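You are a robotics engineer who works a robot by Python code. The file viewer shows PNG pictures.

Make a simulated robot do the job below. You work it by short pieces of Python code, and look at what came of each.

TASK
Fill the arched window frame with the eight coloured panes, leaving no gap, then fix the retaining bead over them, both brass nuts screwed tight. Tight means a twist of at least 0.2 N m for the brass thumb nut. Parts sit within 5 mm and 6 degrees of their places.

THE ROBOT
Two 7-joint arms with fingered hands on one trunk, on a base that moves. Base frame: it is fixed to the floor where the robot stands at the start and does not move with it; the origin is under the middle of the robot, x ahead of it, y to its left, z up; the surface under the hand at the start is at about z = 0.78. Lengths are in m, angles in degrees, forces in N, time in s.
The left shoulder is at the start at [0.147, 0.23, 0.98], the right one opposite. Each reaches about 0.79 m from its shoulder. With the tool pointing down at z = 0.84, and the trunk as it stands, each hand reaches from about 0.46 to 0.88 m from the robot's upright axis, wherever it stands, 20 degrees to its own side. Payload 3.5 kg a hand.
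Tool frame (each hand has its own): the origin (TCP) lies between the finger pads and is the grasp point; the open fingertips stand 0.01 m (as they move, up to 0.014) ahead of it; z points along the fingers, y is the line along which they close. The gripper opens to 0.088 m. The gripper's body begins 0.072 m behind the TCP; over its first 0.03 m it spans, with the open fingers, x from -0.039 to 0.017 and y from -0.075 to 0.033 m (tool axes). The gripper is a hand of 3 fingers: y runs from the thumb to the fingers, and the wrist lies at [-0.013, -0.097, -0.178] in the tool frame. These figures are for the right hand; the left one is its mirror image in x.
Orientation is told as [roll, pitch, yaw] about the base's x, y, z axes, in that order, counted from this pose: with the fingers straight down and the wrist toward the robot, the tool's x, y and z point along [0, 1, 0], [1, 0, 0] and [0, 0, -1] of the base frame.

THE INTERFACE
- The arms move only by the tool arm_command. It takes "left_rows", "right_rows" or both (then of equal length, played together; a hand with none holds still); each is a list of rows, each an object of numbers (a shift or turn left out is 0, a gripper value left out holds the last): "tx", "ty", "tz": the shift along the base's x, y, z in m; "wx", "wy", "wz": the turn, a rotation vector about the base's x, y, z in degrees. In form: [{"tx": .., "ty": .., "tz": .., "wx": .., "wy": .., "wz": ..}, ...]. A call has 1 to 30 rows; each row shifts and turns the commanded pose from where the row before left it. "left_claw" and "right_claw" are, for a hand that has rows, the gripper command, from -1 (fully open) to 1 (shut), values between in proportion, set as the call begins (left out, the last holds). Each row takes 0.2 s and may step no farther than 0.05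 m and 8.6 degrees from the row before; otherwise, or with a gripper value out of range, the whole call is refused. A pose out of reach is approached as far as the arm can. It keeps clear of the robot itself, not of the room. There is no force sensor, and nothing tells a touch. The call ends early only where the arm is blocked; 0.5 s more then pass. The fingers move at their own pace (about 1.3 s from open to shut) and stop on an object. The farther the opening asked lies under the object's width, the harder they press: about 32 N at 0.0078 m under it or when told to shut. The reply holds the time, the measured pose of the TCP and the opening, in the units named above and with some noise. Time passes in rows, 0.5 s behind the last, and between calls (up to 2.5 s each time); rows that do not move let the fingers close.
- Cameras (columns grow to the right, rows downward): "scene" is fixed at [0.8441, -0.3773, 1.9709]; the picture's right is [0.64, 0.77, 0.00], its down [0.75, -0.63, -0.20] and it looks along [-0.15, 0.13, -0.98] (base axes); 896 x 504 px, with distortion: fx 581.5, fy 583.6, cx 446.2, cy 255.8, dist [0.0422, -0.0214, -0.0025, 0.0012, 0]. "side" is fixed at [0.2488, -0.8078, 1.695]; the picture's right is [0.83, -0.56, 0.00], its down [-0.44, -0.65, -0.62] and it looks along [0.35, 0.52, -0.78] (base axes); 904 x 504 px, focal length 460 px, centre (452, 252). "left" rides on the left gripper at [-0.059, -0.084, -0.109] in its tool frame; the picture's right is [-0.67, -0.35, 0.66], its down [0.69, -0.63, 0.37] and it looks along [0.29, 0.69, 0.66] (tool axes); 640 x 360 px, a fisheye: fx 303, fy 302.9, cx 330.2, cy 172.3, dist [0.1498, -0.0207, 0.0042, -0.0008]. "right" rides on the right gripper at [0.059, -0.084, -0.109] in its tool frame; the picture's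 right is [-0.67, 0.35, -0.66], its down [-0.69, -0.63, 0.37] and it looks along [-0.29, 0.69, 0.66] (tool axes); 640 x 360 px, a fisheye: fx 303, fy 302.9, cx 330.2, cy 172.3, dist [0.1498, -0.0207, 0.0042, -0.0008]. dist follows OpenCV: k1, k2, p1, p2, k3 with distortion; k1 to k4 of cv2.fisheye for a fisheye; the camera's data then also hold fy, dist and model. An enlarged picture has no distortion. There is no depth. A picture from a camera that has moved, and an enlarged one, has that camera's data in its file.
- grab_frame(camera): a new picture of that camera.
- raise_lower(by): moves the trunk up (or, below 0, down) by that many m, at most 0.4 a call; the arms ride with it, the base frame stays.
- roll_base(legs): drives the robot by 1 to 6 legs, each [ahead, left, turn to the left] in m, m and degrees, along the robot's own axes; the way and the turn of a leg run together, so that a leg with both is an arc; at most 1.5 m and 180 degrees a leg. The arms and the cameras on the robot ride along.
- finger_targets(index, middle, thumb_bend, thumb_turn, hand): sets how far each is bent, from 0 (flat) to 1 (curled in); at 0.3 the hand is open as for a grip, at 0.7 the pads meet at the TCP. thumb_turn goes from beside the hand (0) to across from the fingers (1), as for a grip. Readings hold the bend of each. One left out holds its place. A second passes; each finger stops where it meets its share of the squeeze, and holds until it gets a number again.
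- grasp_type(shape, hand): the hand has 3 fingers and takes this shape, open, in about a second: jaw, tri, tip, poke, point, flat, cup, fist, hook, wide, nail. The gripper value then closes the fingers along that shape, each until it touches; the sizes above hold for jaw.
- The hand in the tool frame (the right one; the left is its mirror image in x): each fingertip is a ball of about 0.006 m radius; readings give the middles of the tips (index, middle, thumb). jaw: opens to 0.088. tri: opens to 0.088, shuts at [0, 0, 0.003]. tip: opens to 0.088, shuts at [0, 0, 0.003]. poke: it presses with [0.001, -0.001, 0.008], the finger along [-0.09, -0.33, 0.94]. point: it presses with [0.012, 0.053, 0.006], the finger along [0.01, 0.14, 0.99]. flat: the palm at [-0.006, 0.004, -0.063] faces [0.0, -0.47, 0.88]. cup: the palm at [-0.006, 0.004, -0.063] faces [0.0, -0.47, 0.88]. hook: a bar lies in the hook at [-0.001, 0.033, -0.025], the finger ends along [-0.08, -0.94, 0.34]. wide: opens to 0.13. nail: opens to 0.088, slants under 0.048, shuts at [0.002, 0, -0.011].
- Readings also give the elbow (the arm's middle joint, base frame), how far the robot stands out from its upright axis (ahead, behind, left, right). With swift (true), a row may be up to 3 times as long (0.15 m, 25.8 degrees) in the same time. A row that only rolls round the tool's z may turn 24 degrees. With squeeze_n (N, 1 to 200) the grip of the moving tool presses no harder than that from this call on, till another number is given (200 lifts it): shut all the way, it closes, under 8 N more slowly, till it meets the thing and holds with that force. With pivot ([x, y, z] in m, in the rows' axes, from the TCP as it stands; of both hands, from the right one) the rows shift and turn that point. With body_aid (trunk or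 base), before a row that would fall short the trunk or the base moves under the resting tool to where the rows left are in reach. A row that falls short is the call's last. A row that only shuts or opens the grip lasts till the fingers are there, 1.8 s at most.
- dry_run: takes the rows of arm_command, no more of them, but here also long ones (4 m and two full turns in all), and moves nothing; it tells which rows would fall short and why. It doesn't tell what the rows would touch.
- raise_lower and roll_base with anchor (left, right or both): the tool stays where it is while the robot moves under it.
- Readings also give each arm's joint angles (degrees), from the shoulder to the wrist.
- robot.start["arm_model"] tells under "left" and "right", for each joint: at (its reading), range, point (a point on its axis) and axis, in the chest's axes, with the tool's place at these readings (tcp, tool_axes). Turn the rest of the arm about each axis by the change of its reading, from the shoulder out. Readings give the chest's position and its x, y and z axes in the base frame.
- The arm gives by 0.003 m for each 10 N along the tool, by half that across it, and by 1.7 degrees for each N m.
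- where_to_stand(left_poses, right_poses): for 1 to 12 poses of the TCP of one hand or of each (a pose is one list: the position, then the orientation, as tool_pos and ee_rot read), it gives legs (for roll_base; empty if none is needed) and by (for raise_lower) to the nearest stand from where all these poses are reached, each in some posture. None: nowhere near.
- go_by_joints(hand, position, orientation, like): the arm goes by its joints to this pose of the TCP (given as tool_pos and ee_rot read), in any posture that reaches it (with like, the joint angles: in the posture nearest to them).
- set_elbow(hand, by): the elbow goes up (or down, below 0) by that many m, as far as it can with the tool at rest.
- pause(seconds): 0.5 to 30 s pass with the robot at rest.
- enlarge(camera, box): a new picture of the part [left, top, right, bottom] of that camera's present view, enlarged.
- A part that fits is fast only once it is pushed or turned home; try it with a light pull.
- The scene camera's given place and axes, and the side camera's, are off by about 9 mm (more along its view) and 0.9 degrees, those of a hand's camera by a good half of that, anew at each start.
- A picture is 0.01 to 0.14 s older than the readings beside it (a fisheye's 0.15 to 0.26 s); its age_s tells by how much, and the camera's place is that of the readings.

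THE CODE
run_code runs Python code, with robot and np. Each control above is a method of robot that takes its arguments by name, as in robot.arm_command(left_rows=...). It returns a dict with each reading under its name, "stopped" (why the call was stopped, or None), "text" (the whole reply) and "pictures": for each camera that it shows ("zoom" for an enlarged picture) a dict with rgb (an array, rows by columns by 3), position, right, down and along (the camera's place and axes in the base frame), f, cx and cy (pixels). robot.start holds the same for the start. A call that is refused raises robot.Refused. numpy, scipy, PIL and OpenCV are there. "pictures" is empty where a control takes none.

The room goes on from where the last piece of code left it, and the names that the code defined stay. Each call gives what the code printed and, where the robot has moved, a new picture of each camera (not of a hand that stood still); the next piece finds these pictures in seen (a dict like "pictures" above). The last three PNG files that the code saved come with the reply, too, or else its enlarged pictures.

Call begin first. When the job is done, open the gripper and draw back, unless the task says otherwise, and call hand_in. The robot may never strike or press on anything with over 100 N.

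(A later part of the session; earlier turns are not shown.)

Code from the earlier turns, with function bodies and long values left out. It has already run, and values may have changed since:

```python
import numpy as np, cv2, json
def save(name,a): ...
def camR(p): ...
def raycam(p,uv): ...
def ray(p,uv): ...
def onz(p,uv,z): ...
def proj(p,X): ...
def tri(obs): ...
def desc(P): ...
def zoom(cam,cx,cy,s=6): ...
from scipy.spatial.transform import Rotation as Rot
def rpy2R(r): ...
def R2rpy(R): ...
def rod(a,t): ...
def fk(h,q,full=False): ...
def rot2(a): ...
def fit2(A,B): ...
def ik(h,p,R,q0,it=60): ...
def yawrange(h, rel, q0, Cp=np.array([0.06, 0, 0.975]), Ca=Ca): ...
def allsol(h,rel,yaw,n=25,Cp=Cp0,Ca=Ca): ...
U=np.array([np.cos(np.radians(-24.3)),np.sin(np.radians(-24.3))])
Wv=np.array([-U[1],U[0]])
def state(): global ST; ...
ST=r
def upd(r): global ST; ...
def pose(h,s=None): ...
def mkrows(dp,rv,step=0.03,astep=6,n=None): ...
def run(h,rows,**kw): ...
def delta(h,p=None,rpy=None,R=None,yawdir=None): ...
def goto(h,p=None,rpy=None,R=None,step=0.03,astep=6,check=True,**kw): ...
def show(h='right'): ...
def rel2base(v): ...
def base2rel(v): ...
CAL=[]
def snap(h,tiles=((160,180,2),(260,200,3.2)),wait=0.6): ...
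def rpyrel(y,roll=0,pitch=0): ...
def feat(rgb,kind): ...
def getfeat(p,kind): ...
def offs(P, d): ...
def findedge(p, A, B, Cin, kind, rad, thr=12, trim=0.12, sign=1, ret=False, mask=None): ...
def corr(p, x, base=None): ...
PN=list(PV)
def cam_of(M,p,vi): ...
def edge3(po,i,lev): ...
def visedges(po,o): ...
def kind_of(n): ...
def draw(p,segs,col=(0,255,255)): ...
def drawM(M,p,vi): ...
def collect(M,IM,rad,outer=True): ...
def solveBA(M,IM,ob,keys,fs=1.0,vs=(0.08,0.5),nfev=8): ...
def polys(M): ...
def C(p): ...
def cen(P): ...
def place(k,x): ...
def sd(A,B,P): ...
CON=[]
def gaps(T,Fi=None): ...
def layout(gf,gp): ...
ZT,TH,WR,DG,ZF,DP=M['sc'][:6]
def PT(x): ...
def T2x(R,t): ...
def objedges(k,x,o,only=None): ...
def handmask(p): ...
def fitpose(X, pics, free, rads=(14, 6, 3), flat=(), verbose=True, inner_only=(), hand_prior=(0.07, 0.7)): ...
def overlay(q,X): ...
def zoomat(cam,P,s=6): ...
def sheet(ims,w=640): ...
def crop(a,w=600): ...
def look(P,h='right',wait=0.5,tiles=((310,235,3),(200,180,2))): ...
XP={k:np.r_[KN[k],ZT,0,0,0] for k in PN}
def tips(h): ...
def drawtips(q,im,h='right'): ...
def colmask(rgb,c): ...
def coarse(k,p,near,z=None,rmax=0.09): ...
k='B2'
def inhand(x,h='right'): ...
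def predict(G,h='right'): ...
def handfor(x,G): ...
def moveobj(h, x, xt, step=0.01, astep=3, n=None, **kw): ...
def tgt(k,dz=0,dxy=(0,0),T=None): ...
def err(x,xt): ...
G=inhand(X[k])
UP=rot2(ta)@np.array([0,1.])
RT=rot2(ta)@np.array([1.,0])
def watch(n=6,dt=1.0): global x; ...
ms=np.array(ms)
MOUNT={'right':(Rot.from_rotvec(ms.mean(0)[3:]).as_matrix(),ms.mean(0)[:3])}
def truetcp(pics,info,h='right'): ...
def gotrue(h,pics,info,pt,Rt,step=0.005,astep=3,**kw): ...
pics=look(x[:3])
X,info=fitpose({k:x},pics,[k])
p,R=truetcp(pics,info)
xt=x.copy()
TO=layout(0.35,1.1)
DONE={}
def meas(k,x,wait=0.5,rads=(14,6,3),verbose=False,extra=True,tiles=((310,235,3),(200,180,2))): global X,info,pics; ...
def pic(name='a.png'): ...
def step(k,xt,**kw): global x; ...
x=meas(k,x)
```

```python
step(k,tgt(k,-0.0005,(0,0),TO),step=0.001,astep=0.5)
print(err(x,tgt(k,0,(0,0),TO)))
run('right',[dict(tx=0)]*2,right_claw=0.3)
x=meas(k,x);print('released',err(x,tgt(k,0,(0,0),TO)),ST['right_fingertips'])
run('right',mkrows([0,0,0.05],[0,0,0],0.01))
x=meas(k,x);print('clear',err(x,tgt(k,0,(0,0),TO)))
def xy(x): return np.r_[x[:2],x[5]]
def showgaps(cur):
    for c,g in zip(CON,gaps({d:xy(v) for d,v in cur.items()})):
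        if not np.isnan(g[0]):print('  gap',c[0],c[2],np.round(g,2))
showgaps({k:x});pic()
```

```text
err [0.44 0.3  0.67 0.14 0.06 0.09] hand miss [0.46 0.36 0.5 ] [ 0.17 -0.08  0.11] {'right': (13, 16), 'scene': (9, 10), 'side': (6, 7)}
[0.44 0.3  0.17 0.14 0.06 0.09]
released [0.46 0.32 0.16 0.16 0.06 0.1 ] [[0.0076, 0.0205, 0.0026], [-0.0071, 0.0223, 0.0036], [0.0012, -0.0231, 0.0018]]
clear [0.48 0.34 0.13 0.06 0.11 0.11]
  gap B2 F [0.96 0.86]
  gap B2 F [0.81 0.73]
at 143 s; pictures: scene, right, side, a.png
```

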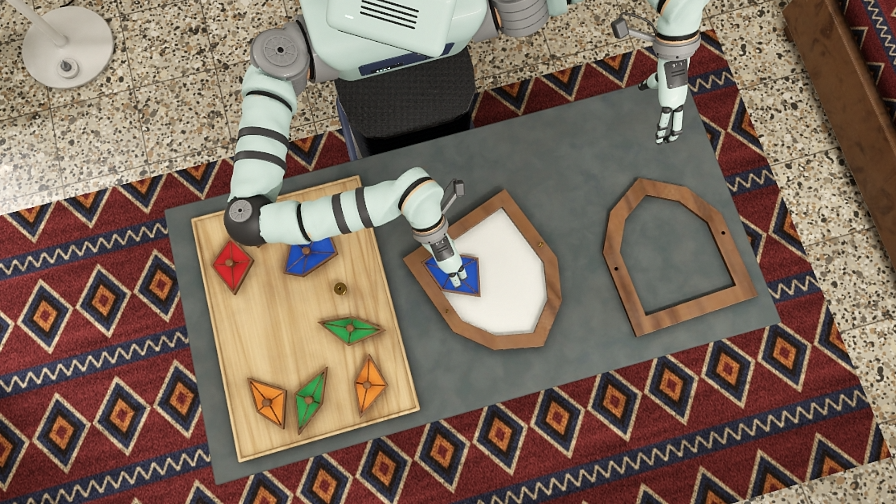

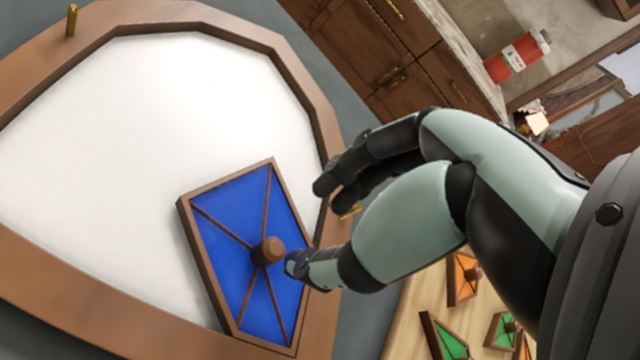

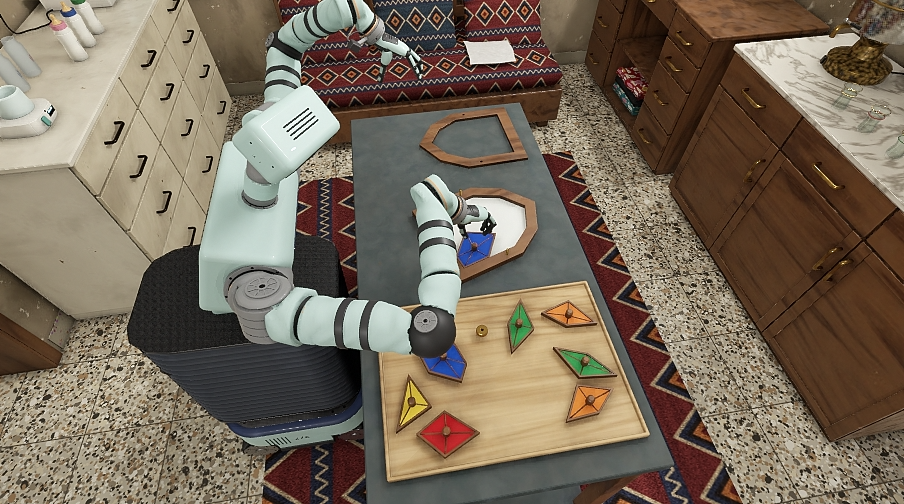

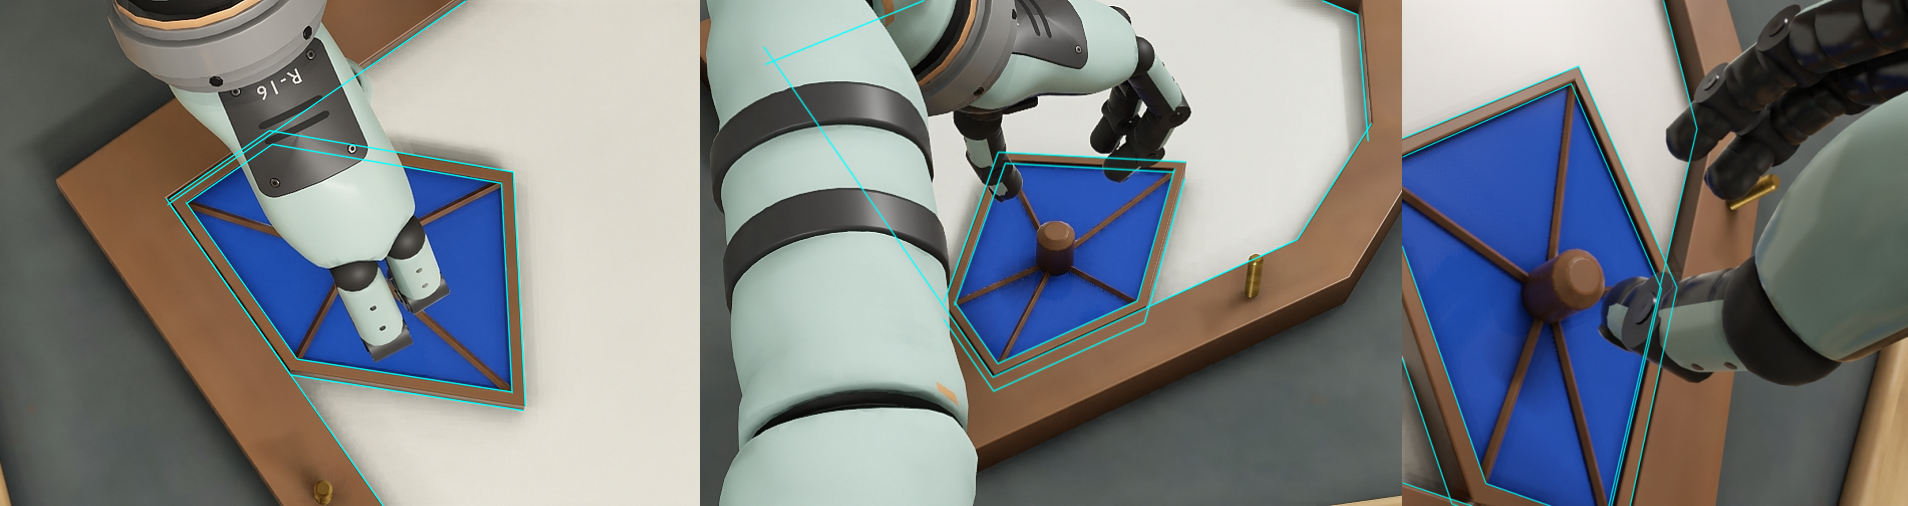

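```python
XP[k]=x;DONE[k]=1
src=r'''
def stand(u,w,hd=-24.2):
    assert u<=0.165
    tx=U*u+Wv*w;bx,by,a=ST['robot x, y, heading'];d=rot2(-a)@(tx-[bx,by])
    if np.linalg.norm(d)>0.01 or abs(hd-a)>1.5:
        upd(robot.roll_base(legs=[[float(d[0]),float(d[1]),float(hd-a) if abs(hd-a)>1.0 else 0.0]]));upd(robot.pause(seconds=1.0))
def uw(P): return np.array([U@P[:2],Wv@P[:2]])
def standfor(P,rx,ry):
    u,w=uw(P);stand(min(0.155,u-rx),w-ry)
def measT(k,x,**kw):
    global pics,info,X
    pics=look(x[:3]);X,info=fitpose({k:x},pics,[k],verbose=False,**kw);return X[k]
def pick(k,ry,sq=4):
    global x,G
    x=XP[k];rp=rpyrel(ry)
    if goto('right',np.r_[x[:2],0.875],rp,step=0.025,right_claw=0.15) is None: return False
    if goto('right',np.r_[x[:2],0.828],rp,step=0.01) is None: return False
    x=measT(k,x,flat=[k])
    if info is None or np.linalg.norm(x[:2]-XP[k][:2])>0.003 or sum(a for a,b in info['n'][k].values())<10: print('pane not where expected',x,info and info['n']);return False
    gotrue('right',pics,info,np.r_[x[:2],0.8095],rpy2R(rp))
    for i in range(3):
        x=measT(k,x,flat=[k]);p,R=truetcp(pics,info);e=p-np.r_[x[:2],0.8095];print('tcp off',np.round(e*1000,1))
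        if np.abs(e).max()<0.0012:break
        gotrue('right',pics,info,np.r_[x[:2],0.8095]+0.3*e,R,step=0.001)
    run('right',[dict(tx=0)]*5,right_claw=1,squeeze_n=sq);print(ST['right_fingertips'])
    run('right',mkrows([0,0,0.02],[0,0,0],0.005));x0=x+[0,0,0.02,0,0,0]
    x=measT(k,x0);print('lifted',err(x,x0),info['n'][k]);p,R=truetcp(pics,info);Ro,t=PT(x);G=(R.T@Ro,R.T@(t-p))
    if x[2]<ZT+0.012: return False
    run('right',mkrows([0,0,0.04],[0,0,0],0.01));return True
def carry(k,xt):
    global x
    p,R=handfor(xt,G)
    if goto('right',p,R=R,step=0.02,astep=5) is None: return False
    x=predict(G);return True
'''
open('lib6.py','w').write(src);exec(src)
k='Y';print(uw(XP[k]),uw(np.array(ST['robot x, y, heading'])))
run('right',mkrows([0,0,0.04],[0,0,0],0.02))
standfor(XP[k],0.56,-0.27);show()
print(pick(k,-15));show();pic()
```

```text
[ 0.5323 -0.2988] [0.1441 0.0799]
right [0.4885, -0.2675, 0.8977] [2.5, -2.8, -16.0] w 0.0313 q [111.1, 49.4, -63.7, 107.1, 95.2, -103.9, 107.2] el [0.2267, -0.4935, 1.0114] base [-0.0354, -0.011, -24.0] t 146.8
tcp off [-0.7 -0.  -0.6]
[[0.0085, 0.0115, 0.0028], [-0.0071, 0.0102, 0.0036], [0.0005, -0.012, 0.0039]]
lifted [-0.07 -3.46  0.65  1.85 -0.6  -2.36] {'right': (11, 11), 'scene': (4, 4), 'side': (4, 4)}
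True
right [0.3602, -0.4917, 0.8684] [0.1, 0.0, -39.1] w 0.0089 q [96.6, 89.2, -60.7, 122.8, 98.0, -97.9, 105.0] el [0.0372, -0.5828, 1.0216] base [-0.0355, -0.011, -24.0] t 158.7
at 159 s; pictures: scene, right, left, side, a.png
```

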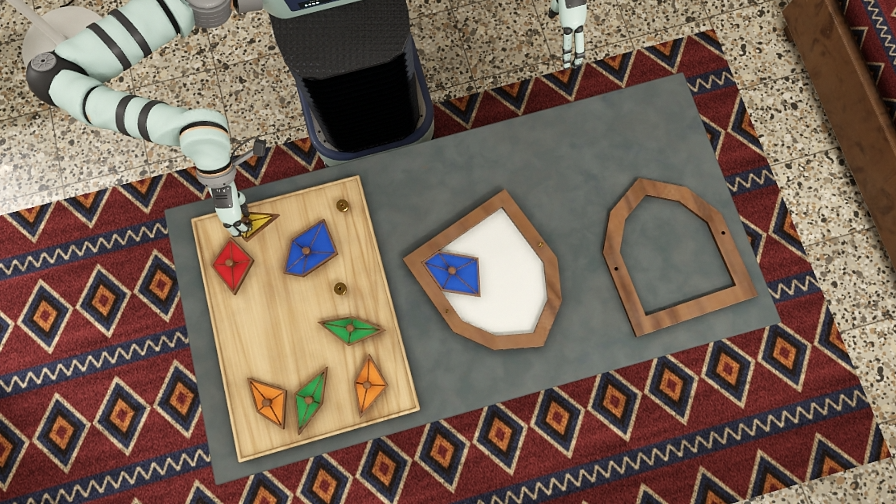

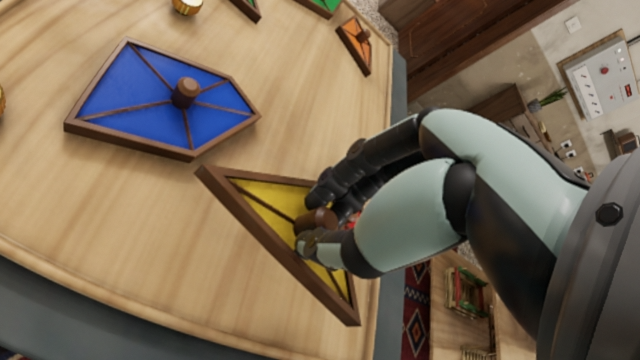

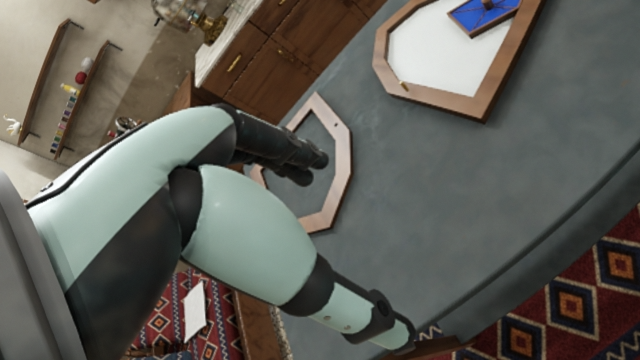

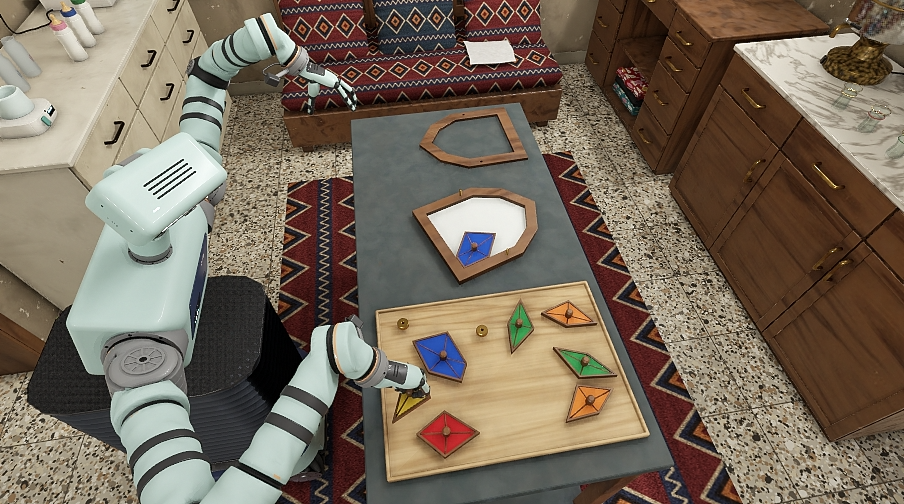

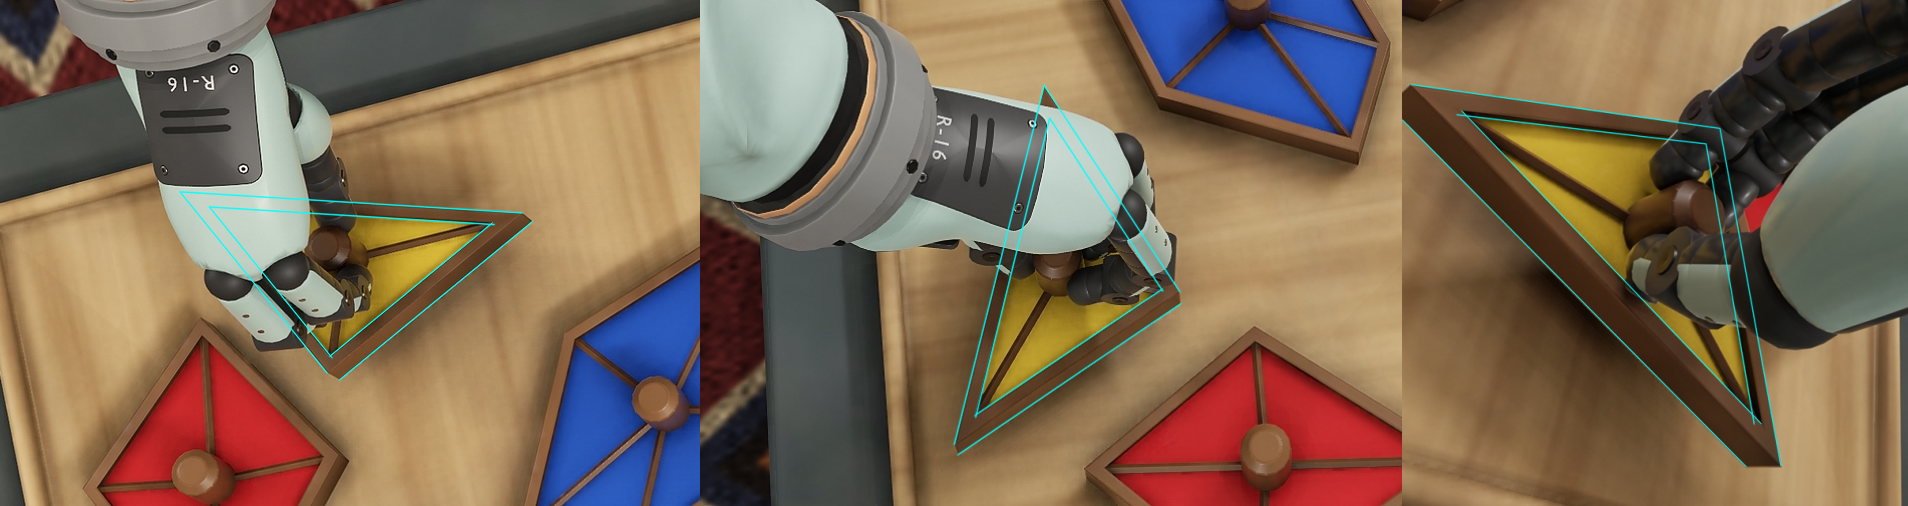

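```python
standfor(TO[k],0.56,-0.14);show()
off=0.005*UP-0.012*RT
carry(k,tgt(k,0.05,off,TO));show()
x=meas(k,x,rads=(25,12,6,3));print(err(x,tgt(k,0.05,off,TO)),info['n'])
step(k,tgt(k,0.018,off,TO),step=0.008,astep=2)
step(k,tgt(k,0.003,off,TO),step=0.004,astep=1)
showgaps({k:x,**{d:XP[d] for d in DONE}});pic()
```

```text
right [0.5984, -0.3074, 0.8682] [0.1, 0.0, -39.3] w 0.0089 q [96.8, 90.1, -60.5, 124.3, 98.3, -98.0, 105.8] el [0.2713, -0.396, 1.0243] base [0.2049, 0.1723, -24.3] t 162.3
right [0.6623, -0.1632, 0.8593] [-1.9, -0.7, -0.2] w 0.0073 q [97.7, 69.0, -57.4, 121.3, 94.4, -89.6, 79.1] el [0.3688, -0.375, 0.9895] base [0.205, 0.1723, -24.3] t 164.2
[ 3.58  7.28 -7.15  0.82 -0.04 -1.47] {'Y': {'right': (4, 5), 'scene': (1, 2), 'side': (2, 3)}}
err [-0.15 -2.73  2.75 -0.67 -0.25 -0.28] hand miss [ 1.27 -0.68  0.71] [-0.08 -0.22  0.28] {'right': (4, 4), 'scene': (3, 3), 'side': (2, 3)}
err [-0.27  1.17 -2.87 -0.86  0.4   0.83] hand miss [-1.53 -0.16 -0.59] [-0.16  0.43 -0.35] {'right': (4, 4), 'scene': (2, 2), 'side': (2, 2)}
  gap Y F [5.85 4.1 ]
  gap Y B2 [7.43 6.39]
  gap B2 F [0.96 0.86]
  gap B2 F [0.81 0.73]
at 168 s; pictures: scene, right, left, side, a.png
```

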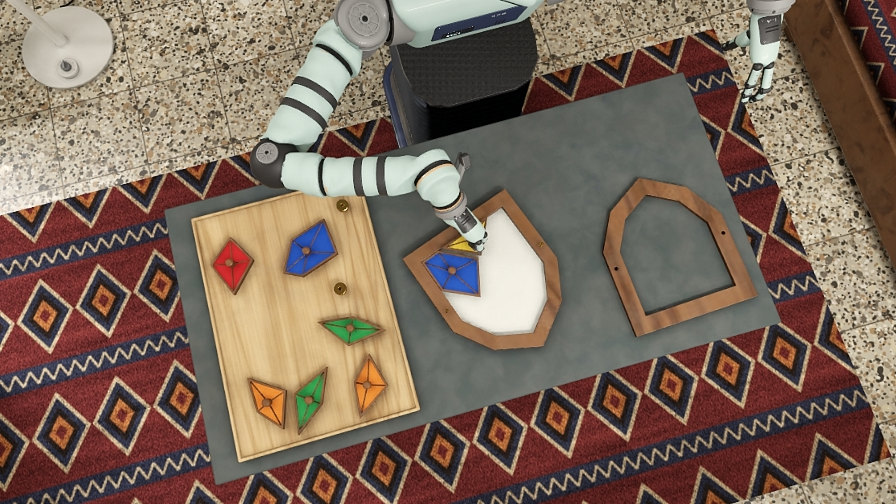

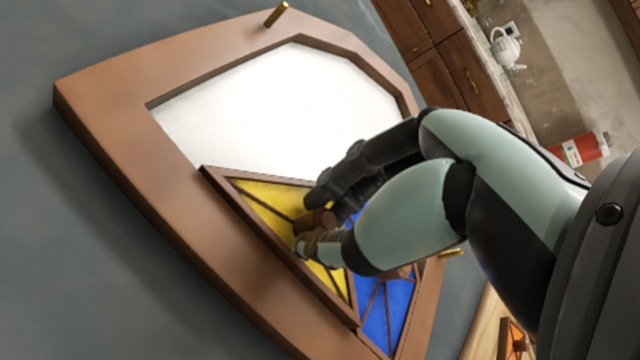

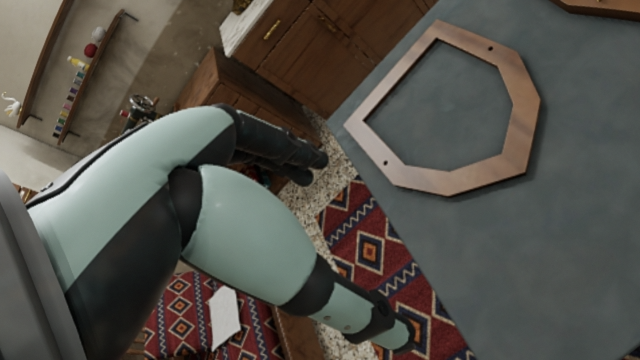

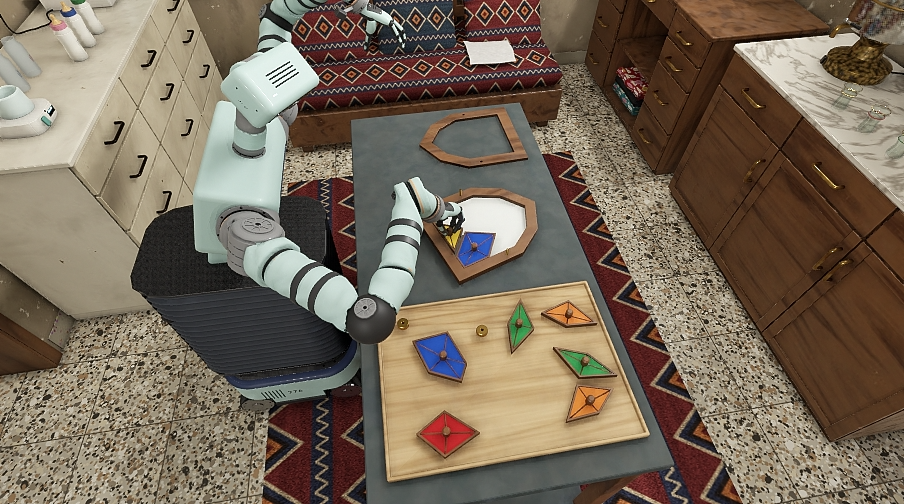

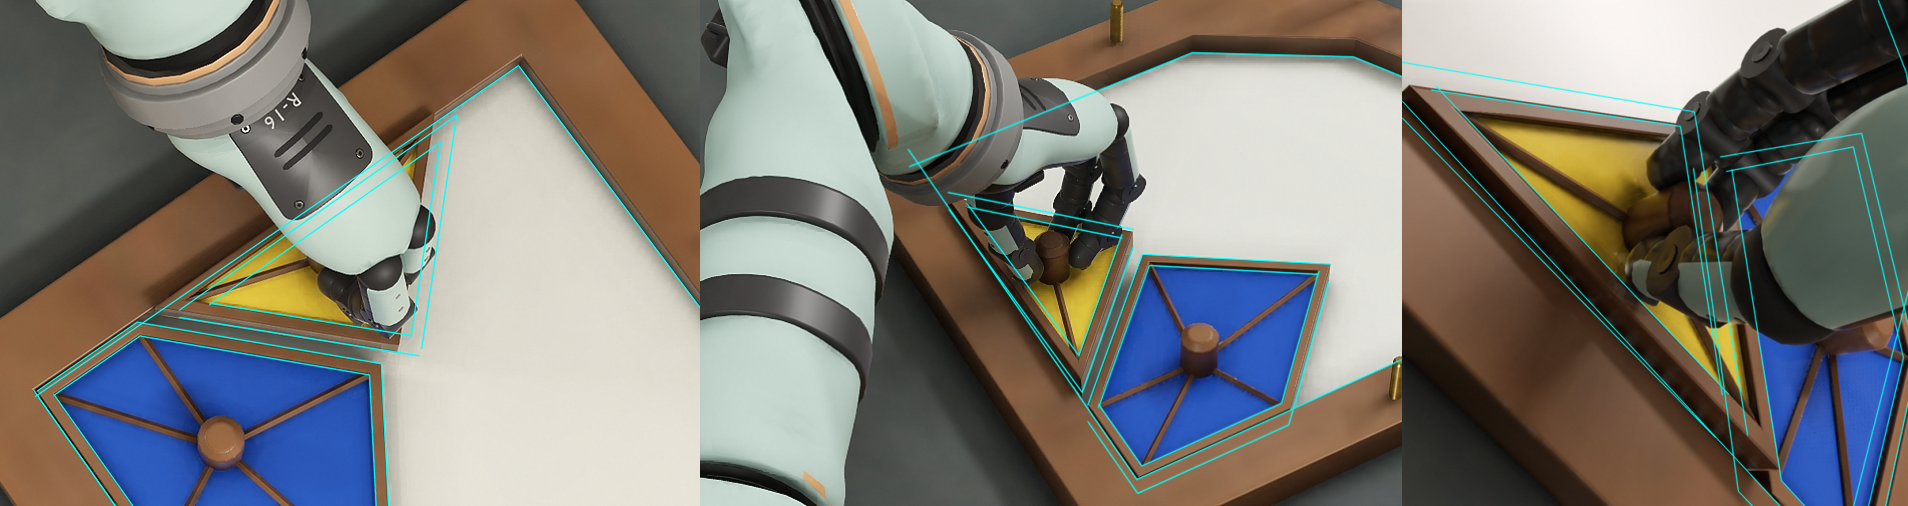

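```python
src=r'''
def feat(rgb,kind):
    a=rgb.astype(np.float32);R,G,B=a[...,0],a[...,1],a[...,2]
    if kind[-1]=='m':
        s=lambda v,lo,hi:np.clip((v-lo)/(hi-lo),0,1)
        return 100*{'B':lambda:s((B-R)/(B+R+20),0.1,0.35),'G':lambda:s((G-R)/(G+R+20),0.08,0.25)*s((G-B)/(G+B+20),0.03,0.15),'R':lambda:s((R-G)/(R+G+20),0.35,0.5),'Y':lambda:s((G-B)/(G+B+20),0.33,0.5)*s(G/(R+1),0.68,0.76),'O':lambda:s((R-B)/(R+B+20),0.47,0.6)*s(R,90,130)}[kind[0]]()
    return {'B':lambda:B-R,'G':lambda:G-R,'R':lambda:R-1.6*G,'Y':lambda:G-B,'O':lambda:R-B,'dark':lambda:-(G+0.5*B),'white':lambda:B,'brown':lambda:R-G+0.5*(R-B),'lum':lambda:(R+G+B)/3}[kind]()
_fe=findedge if '_fe' not in globals() else _fe
def findedge(p,A,B,Cin,kind,rad,**kw):
    if kind in 'BGRYO' and rad>4: kind+='m'
    return _fe(p,A,B,Cin,kind,rad,**kw)
'''
open('lib7.py','w').write(src);exec(src)
x0=predict(G);print(err(x0,tgt(k,0,off,TO)))
x=meas(k,x0,rads=(25,12,6,3),verbose=True);print(err(x,tgt(k,0,off,TO)));pic()
```

```text
[-3.75 -5.14  8.14 -0.37  0.44  1.54]
fit Y [ 660.41 -168.98  804.24] [-0.79  0.21 37.7 ] sig [0.04 0.08 0.18 0.2  0.34 0.09] {'right': (6, 6), 'scene': (4, 4), 'side': (3, 3)}
  view {'right': array([ 0.03,  0.  ,  0.02, -0.35, -0.57,  0.43])} med 0.19
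[-5.13 -5.09  7.26 -0.79  0.21  0.94]
at 169 s; pictures: scene, side, a.png
```

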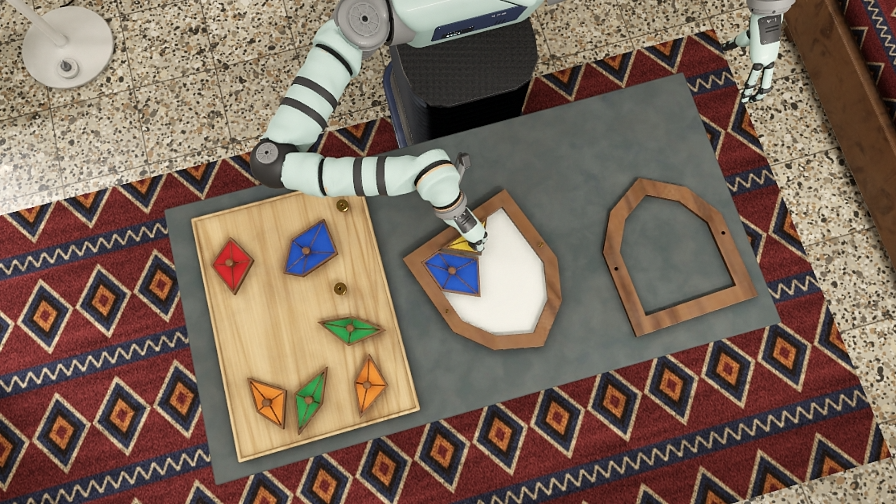

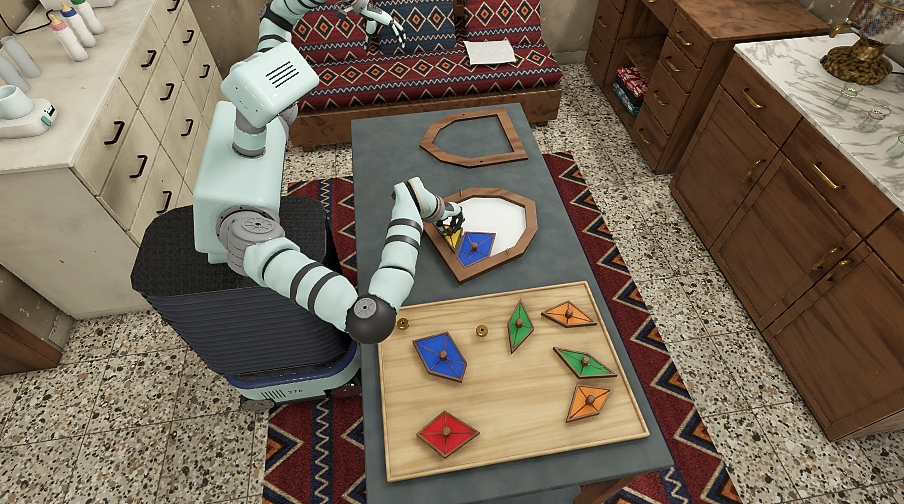

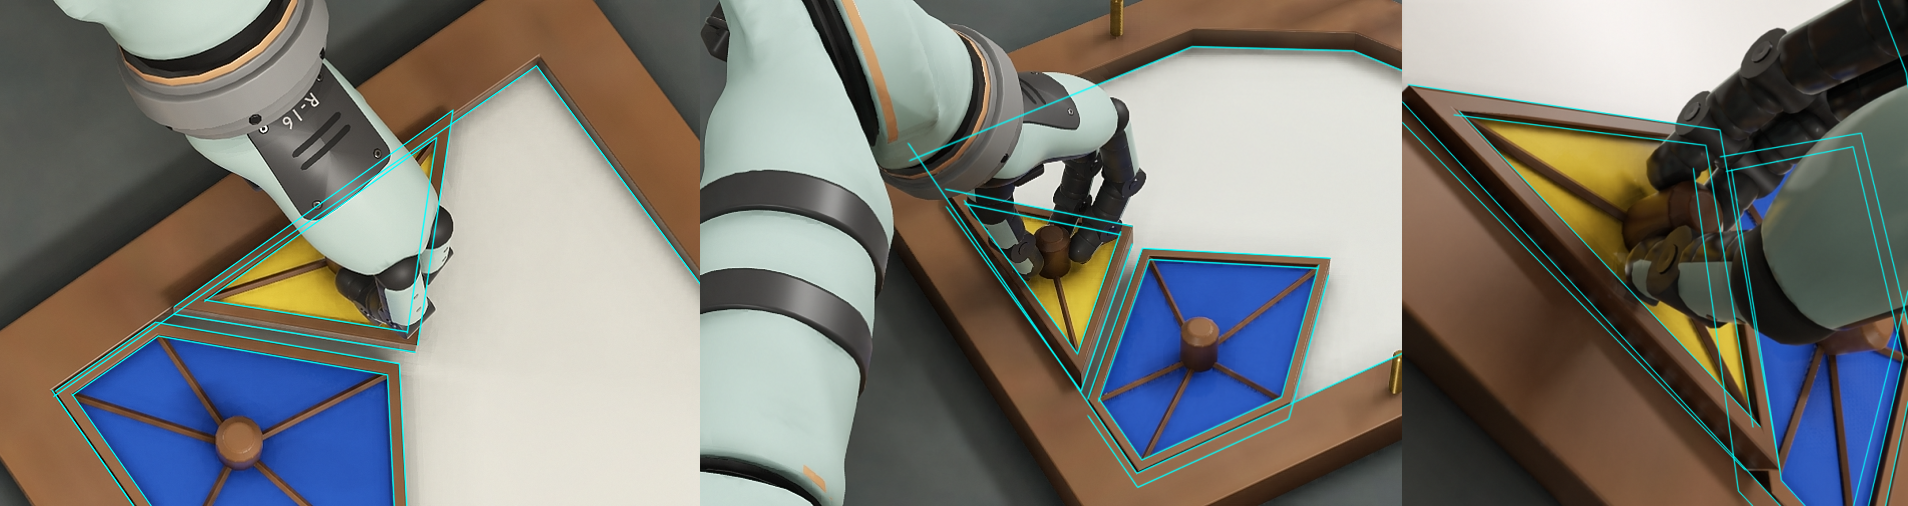

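```python
src=r'''
def step(k,xt,gain=1.0,quiet=False,**kw):
    global x,G
    e=err(x,xt)/[1000,1000,1000,1,1,1];xg=x-gain*e
    moveobj('right',x,xg,**kw);x=meas(k,xg)
    p,R=truetcp(pics,info);Ro,t=PT(x);G=(R.T@Ro,R.T@(t-p))
    n=sum(a for a,b in info['n'][k].values())
    if not quiet:print('err',err(x,xt),'n',n,'sig',np.round(info['sig'][k][[0,1,2,5]],2))
    assert n>=8,'poor fit'
    return err(x,xt)
def servo(k,xt,tol=0.35,atol=0.35,ztol=0.7,n=6):
    for i in range(n):
        e=err(x,xt)
        if np.hypot(e[0],e[1])<tol and abs(e[5])<atol and abs(e[2])<ztol and np.hypot(e[3],e[4])<1.0: return True
        step(k,xt,gain=0.85,step=0.002,astep=0.8)
    return False
def release(k,up=0.05):
    global x
    run('right',[dict(tx=0)]*2,right_claw=0.3)
    run('right',mkrows([0,0,up],[0,0,0],0.008))
    x=meas(k,x);XP[k]=x;DONE[k]=1;print('released',err(x,tgt(k,0,(0,0),TO)))
def allgaps(): showgaps({d:XP[d] for d in DONE})
'''
open('lib8.py','w').write(src);exec(src)
step(k,tgt(k,0.003,0.002*UP-0.006*RT,TO),step=0.002,astep=1)
step(k,tgt(k,0.001,0.001*UP-0.002*RT,TO),step=0.002,astep=1)
print(servo(k,tgt(k,0.0,(0,0),TO),ztol=0.4))
showgaps({k:x,**{d:XP[d] for d in DONE}});pic()
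```

```text
err [ 1.45 -1.07  1.39 -0.38 -0.44  1.45] n 14 sig [0.05 0.07 0.14 0.1 ]
err [-0.67  0.93 -0.92  0.46  1.02 -0.36] n 14 sig [0.05 0.07 0.12 0.1 ]
err [-0.11  0.62  1.03 -1.2  -3.15 -0.35] n 12 sig [0.05 0.06 0.08 0.08]
err [-0.31  0.12  0.17 -1.    1.06  0.21] n 12 sig [0.04 0.07 0.12 0.08]
err [-0.   -0.68  0.47 -0.95 -0.49 -0.36] n 12 sig [0.04 0.07 0.09 0.08]
err [-0.2   0.3  -0.37  0.4   1.67  0.2 ] n 12 sig [0.04 0.07 0.14 0.08]
err [-0.11  0.25 -0.52 -0.02  1.32  0.05] n 14 sig [0.04 0.08 0.13 0.09]
err [-0.17  0.13  0.29 -1.06  0.7   0.01] n 12 sig [0.04 0.07 0.09 0.08]
False
  gap Y F [0.18 0.12]
  gap Y B2 [1.25 1.41]
  gap B2 F [0.96 0.86]
  gap B2 F [0.81 0.73]
at 179 s; pictures: scene, right, side, a.png
```

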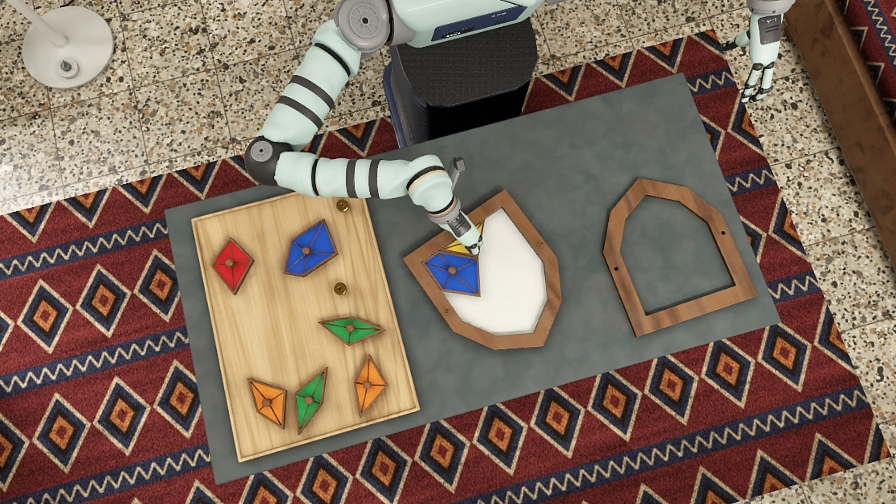

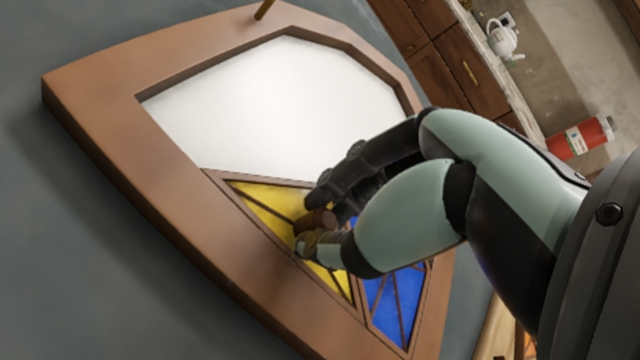

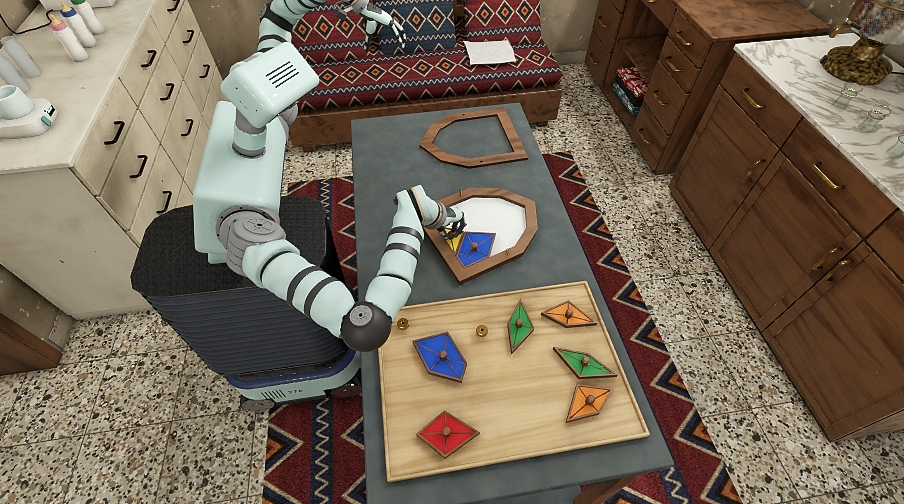

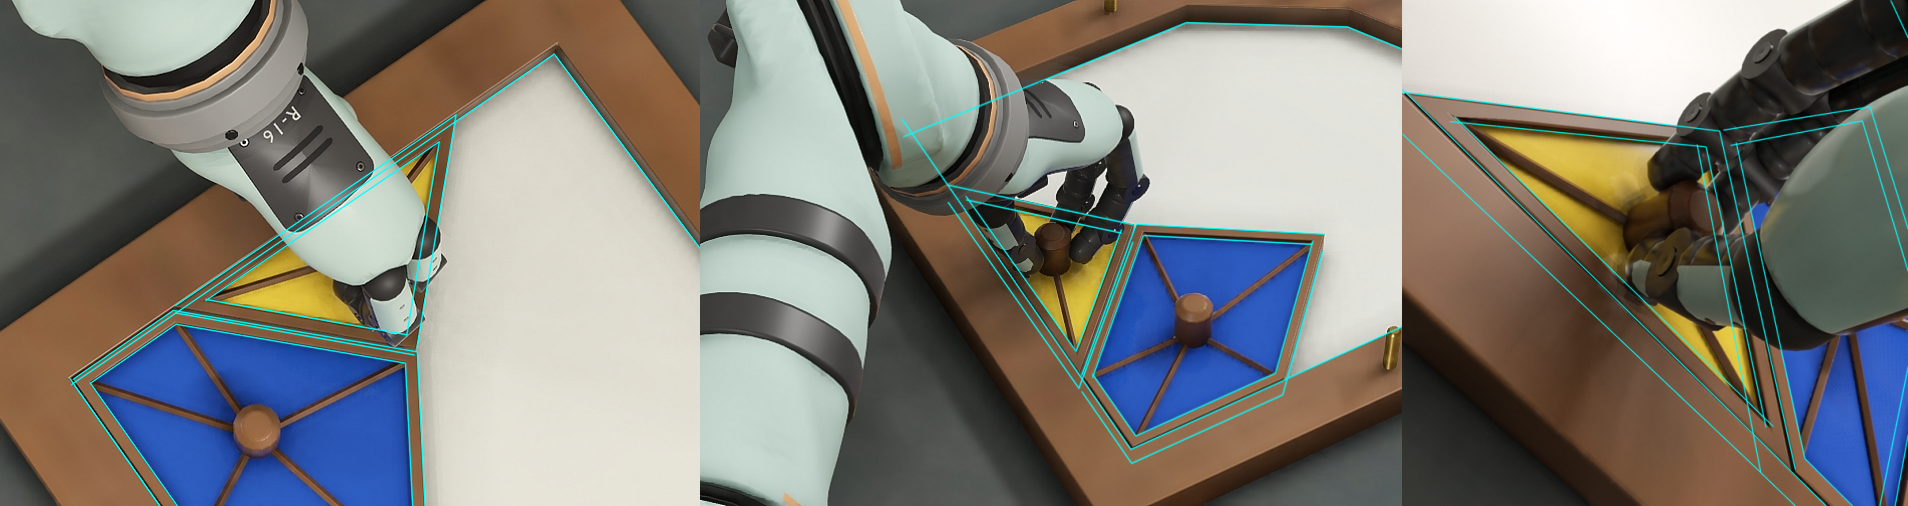

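```python
def meas(k,x,wait=0.5,rads=(14,6,3),verbose=False,tiles=((310,235,3),(200,180,2)),flat=()):
    global pics,info,X
    pics=look(x[:3],wait=wait,tiles=tiles)
    X,info=fitpose({k:x,'F':XP['F'],**{d:XP[d] for d in DONE if d!=k}},pics,[k],rads=rads,verbose=verbose,inner_only=PN,flat=flat)
    return X[k]
release(k);allgaps()
run('right',mkrows([0,0,0.04],[0,0,0],0.02))
k='B1';standfor(XP[k],0.58,-0.17);show()
def dry(h,wps):
    p,R=pose(h);rows=[]
    for pp,rp in wps:
        R2=rpy2R(rp);rows+=mkrows(np.array(pp)-p,Rot.from_matrix(R2@R.T).as_rotvec(degrees=True),0.15,20);p,R=np.array(pp),R2
    t=robot.dry_run(**{h+'_rows':[{a:float(b) for a,b in r.items()} for r in rows]})['text'];return len(rows),t.split('\n')[0]
P=XP[k][:2]
for y in(70,80):print(y,dry('right',[(np.r_[P,0.875],rpyrel(y)),(np.r_[P,0.81],rpyrel(y)),(np.r_[P,0.87],rpyrel(y)),(np.r_[P,0.87],rpyrel(y-135)),(np.r_[P,0.81],rpyrel(y-135))]))
```

```text
released [-0.3  -0.14  0.09  0.08  0.05  0.09]
  gap Y F [ 0.15 -0.07]
  gap Y B2 [1.16 1.21]
  gap B2 F [0.96 0.86]
  gap B2 F [0.81 0.73]
right [0.4554, -0.4035, 0.8979] [1.3, -1.2, -0.1] w 0.0295 q [99.4, 72.5, -53.9, 117.9, 101.9, -87.9, 73.2] el [0.1547, -0.6074, 1.0025] base [0.0051, -0.0523, -24.7] t 187.3
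70 (13, 'every row is in reach')
80 (13, 'every row is in reach')
at 187 s; pictures: scene, right, left, side, 517_zoom.png, 518_zoom.png, 519_zoom.png
```

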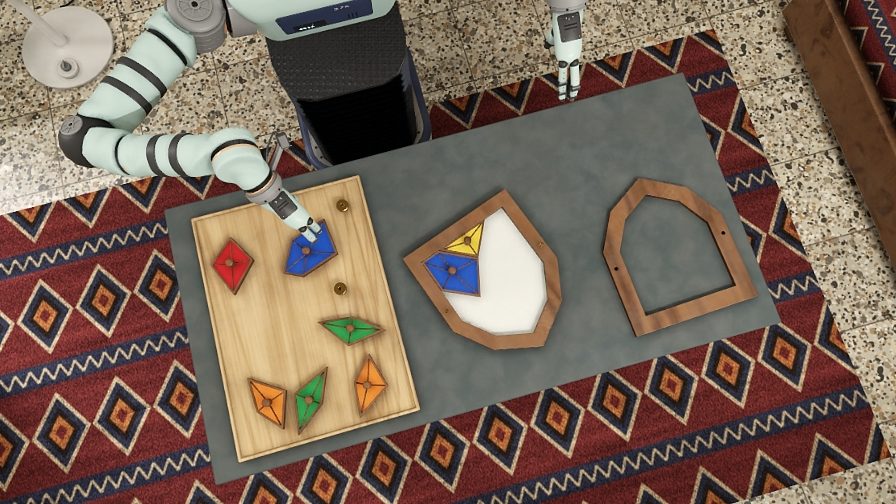

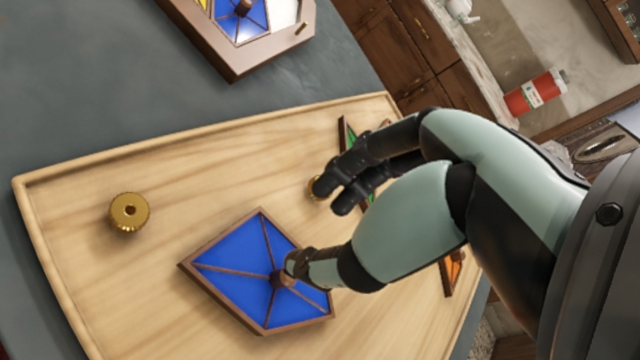

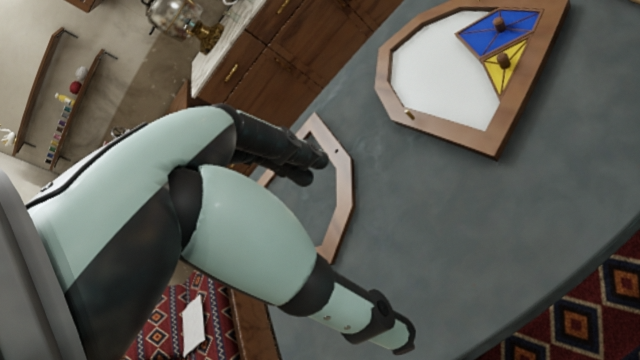

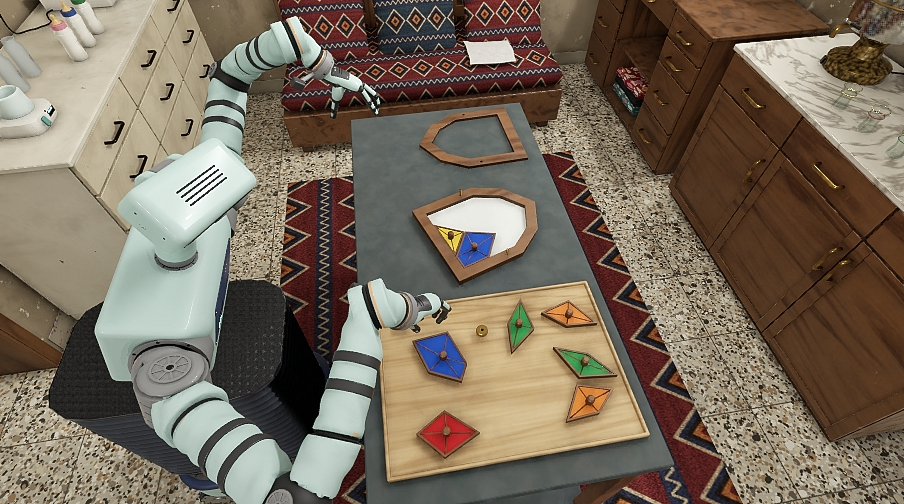

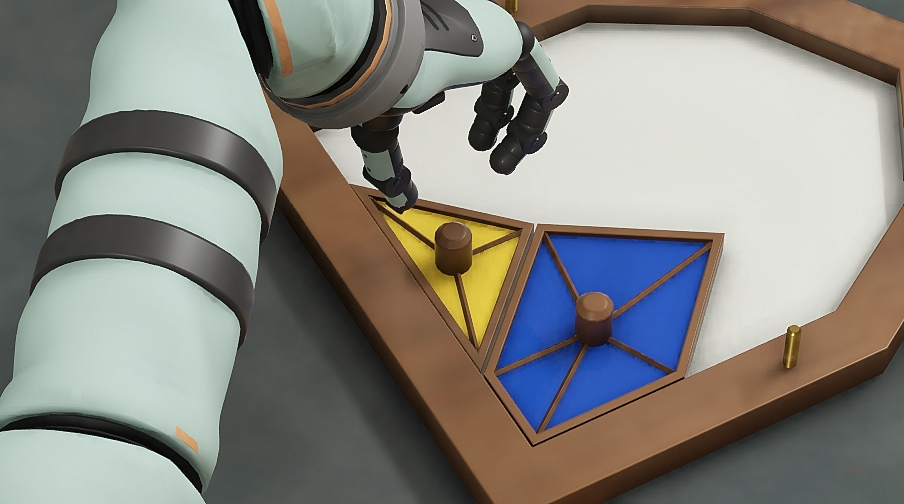

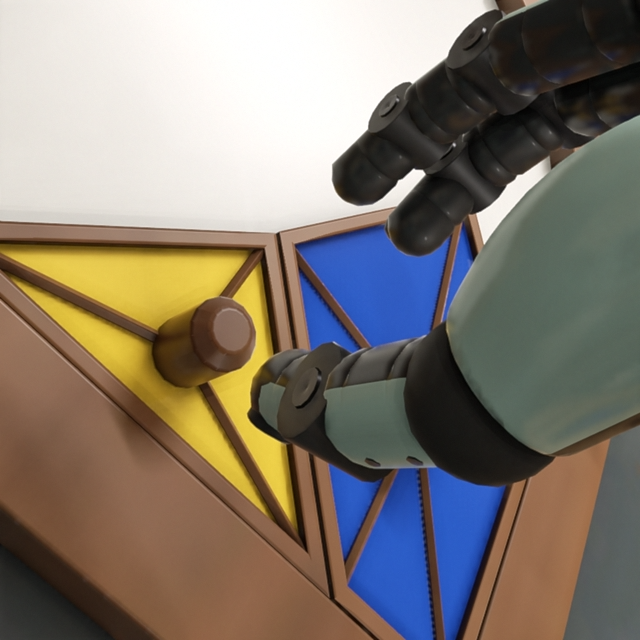

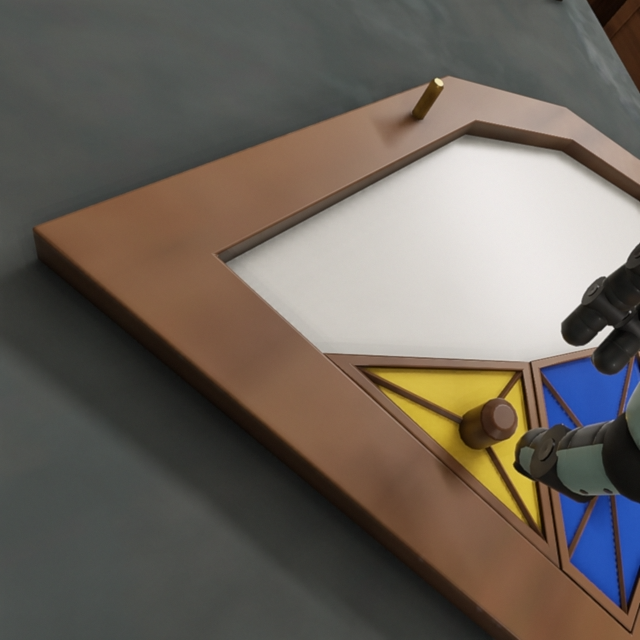

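```python
ok=pick(k,80);show()
if ok:
    goto('right',pose('right')[0],rpyrel(10),astep=5)
    standfor(TO[k],0.58,-0.15);show()
    off=0.012*UP+0.004*RT
    if carry(k,tgt(k,0.045,off,TO)):
        show();x=meas(k,x,rads=(25,12,6,3));print(err(x,tgt(k,0.045,off,TO)),info['n'])
        step(k,tgt(k,0.018,off,TO),step=0.008,astep=2)
showgaps({k:x,**{d:XP[d] for d in DONE}});pic()
```

```text
tcp off [0.5 0.7 0.1]
[[0.0076, 0.0101, 0.0044], [-0.0068, 0.0081, 0.004], [-0.0001, -0.0135, 0.0027]]
lifted [ 0.43 -0.75 -0.33 -3.87 -2.06 -1.57] {'right': (16, 16), 'scene': (8, 9), 'side': (3, 4)}
right [0.4665, -0.443, 0.8706] [0.1, 0.3, 55.3] w 0.0074 q [88.3, 65.0, -42.8, 91.5, 135.4, -93.4, -6.0] el [0.1692, -0.6027, 0.9541] base [0.0051, -0.0523, -24.7] t 198.1
right [0.6919, -0.1325, 0.8694] [0.1, -0.5, -14.8] w 0.0069 q [98.2, 71.8, -57.9, 115.3, 95.3, -92.8, 86.4] el [0.3777, -0.2974, 0.994] base [0.2275, 0.2563, -24.7] t 205.4
right [0.7075, -0.1248, 0.8548] [3.5, -1.8, -78.1] w 0.0081 q [125.6, 54.8, -92.2, 103.7, 117.5, -123.6, 170.5] el [0.4666, -0.2251, 1.0657] base [0.2276, 0.2563, -24.7] t 208.5
[ 0.22 -2.34 -0.63  1.85  0.73  1.4 ] {'B1': {'right': (8, 8), 'scene': (3, 3), 'side': (5, 5)}}
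err [-0.83  1.52  0.02  0.24  0.23  0.06] n 16 sig [0.04 0.04 0.05 0.06]
  gap Y F [ 0.15 -0.07]
  gap Y B1 [7.42 7.43]
  gap Y B2 [1.16 1.21]
  gap B1 F [11.46 11.38]
  gap B1 F [2.99 2.93]
  gap B2 F [0.96 0.86]
  gap B2 F [0.81 0.73]
at 211 s; pictures: scene, right, left, side, a.png
```

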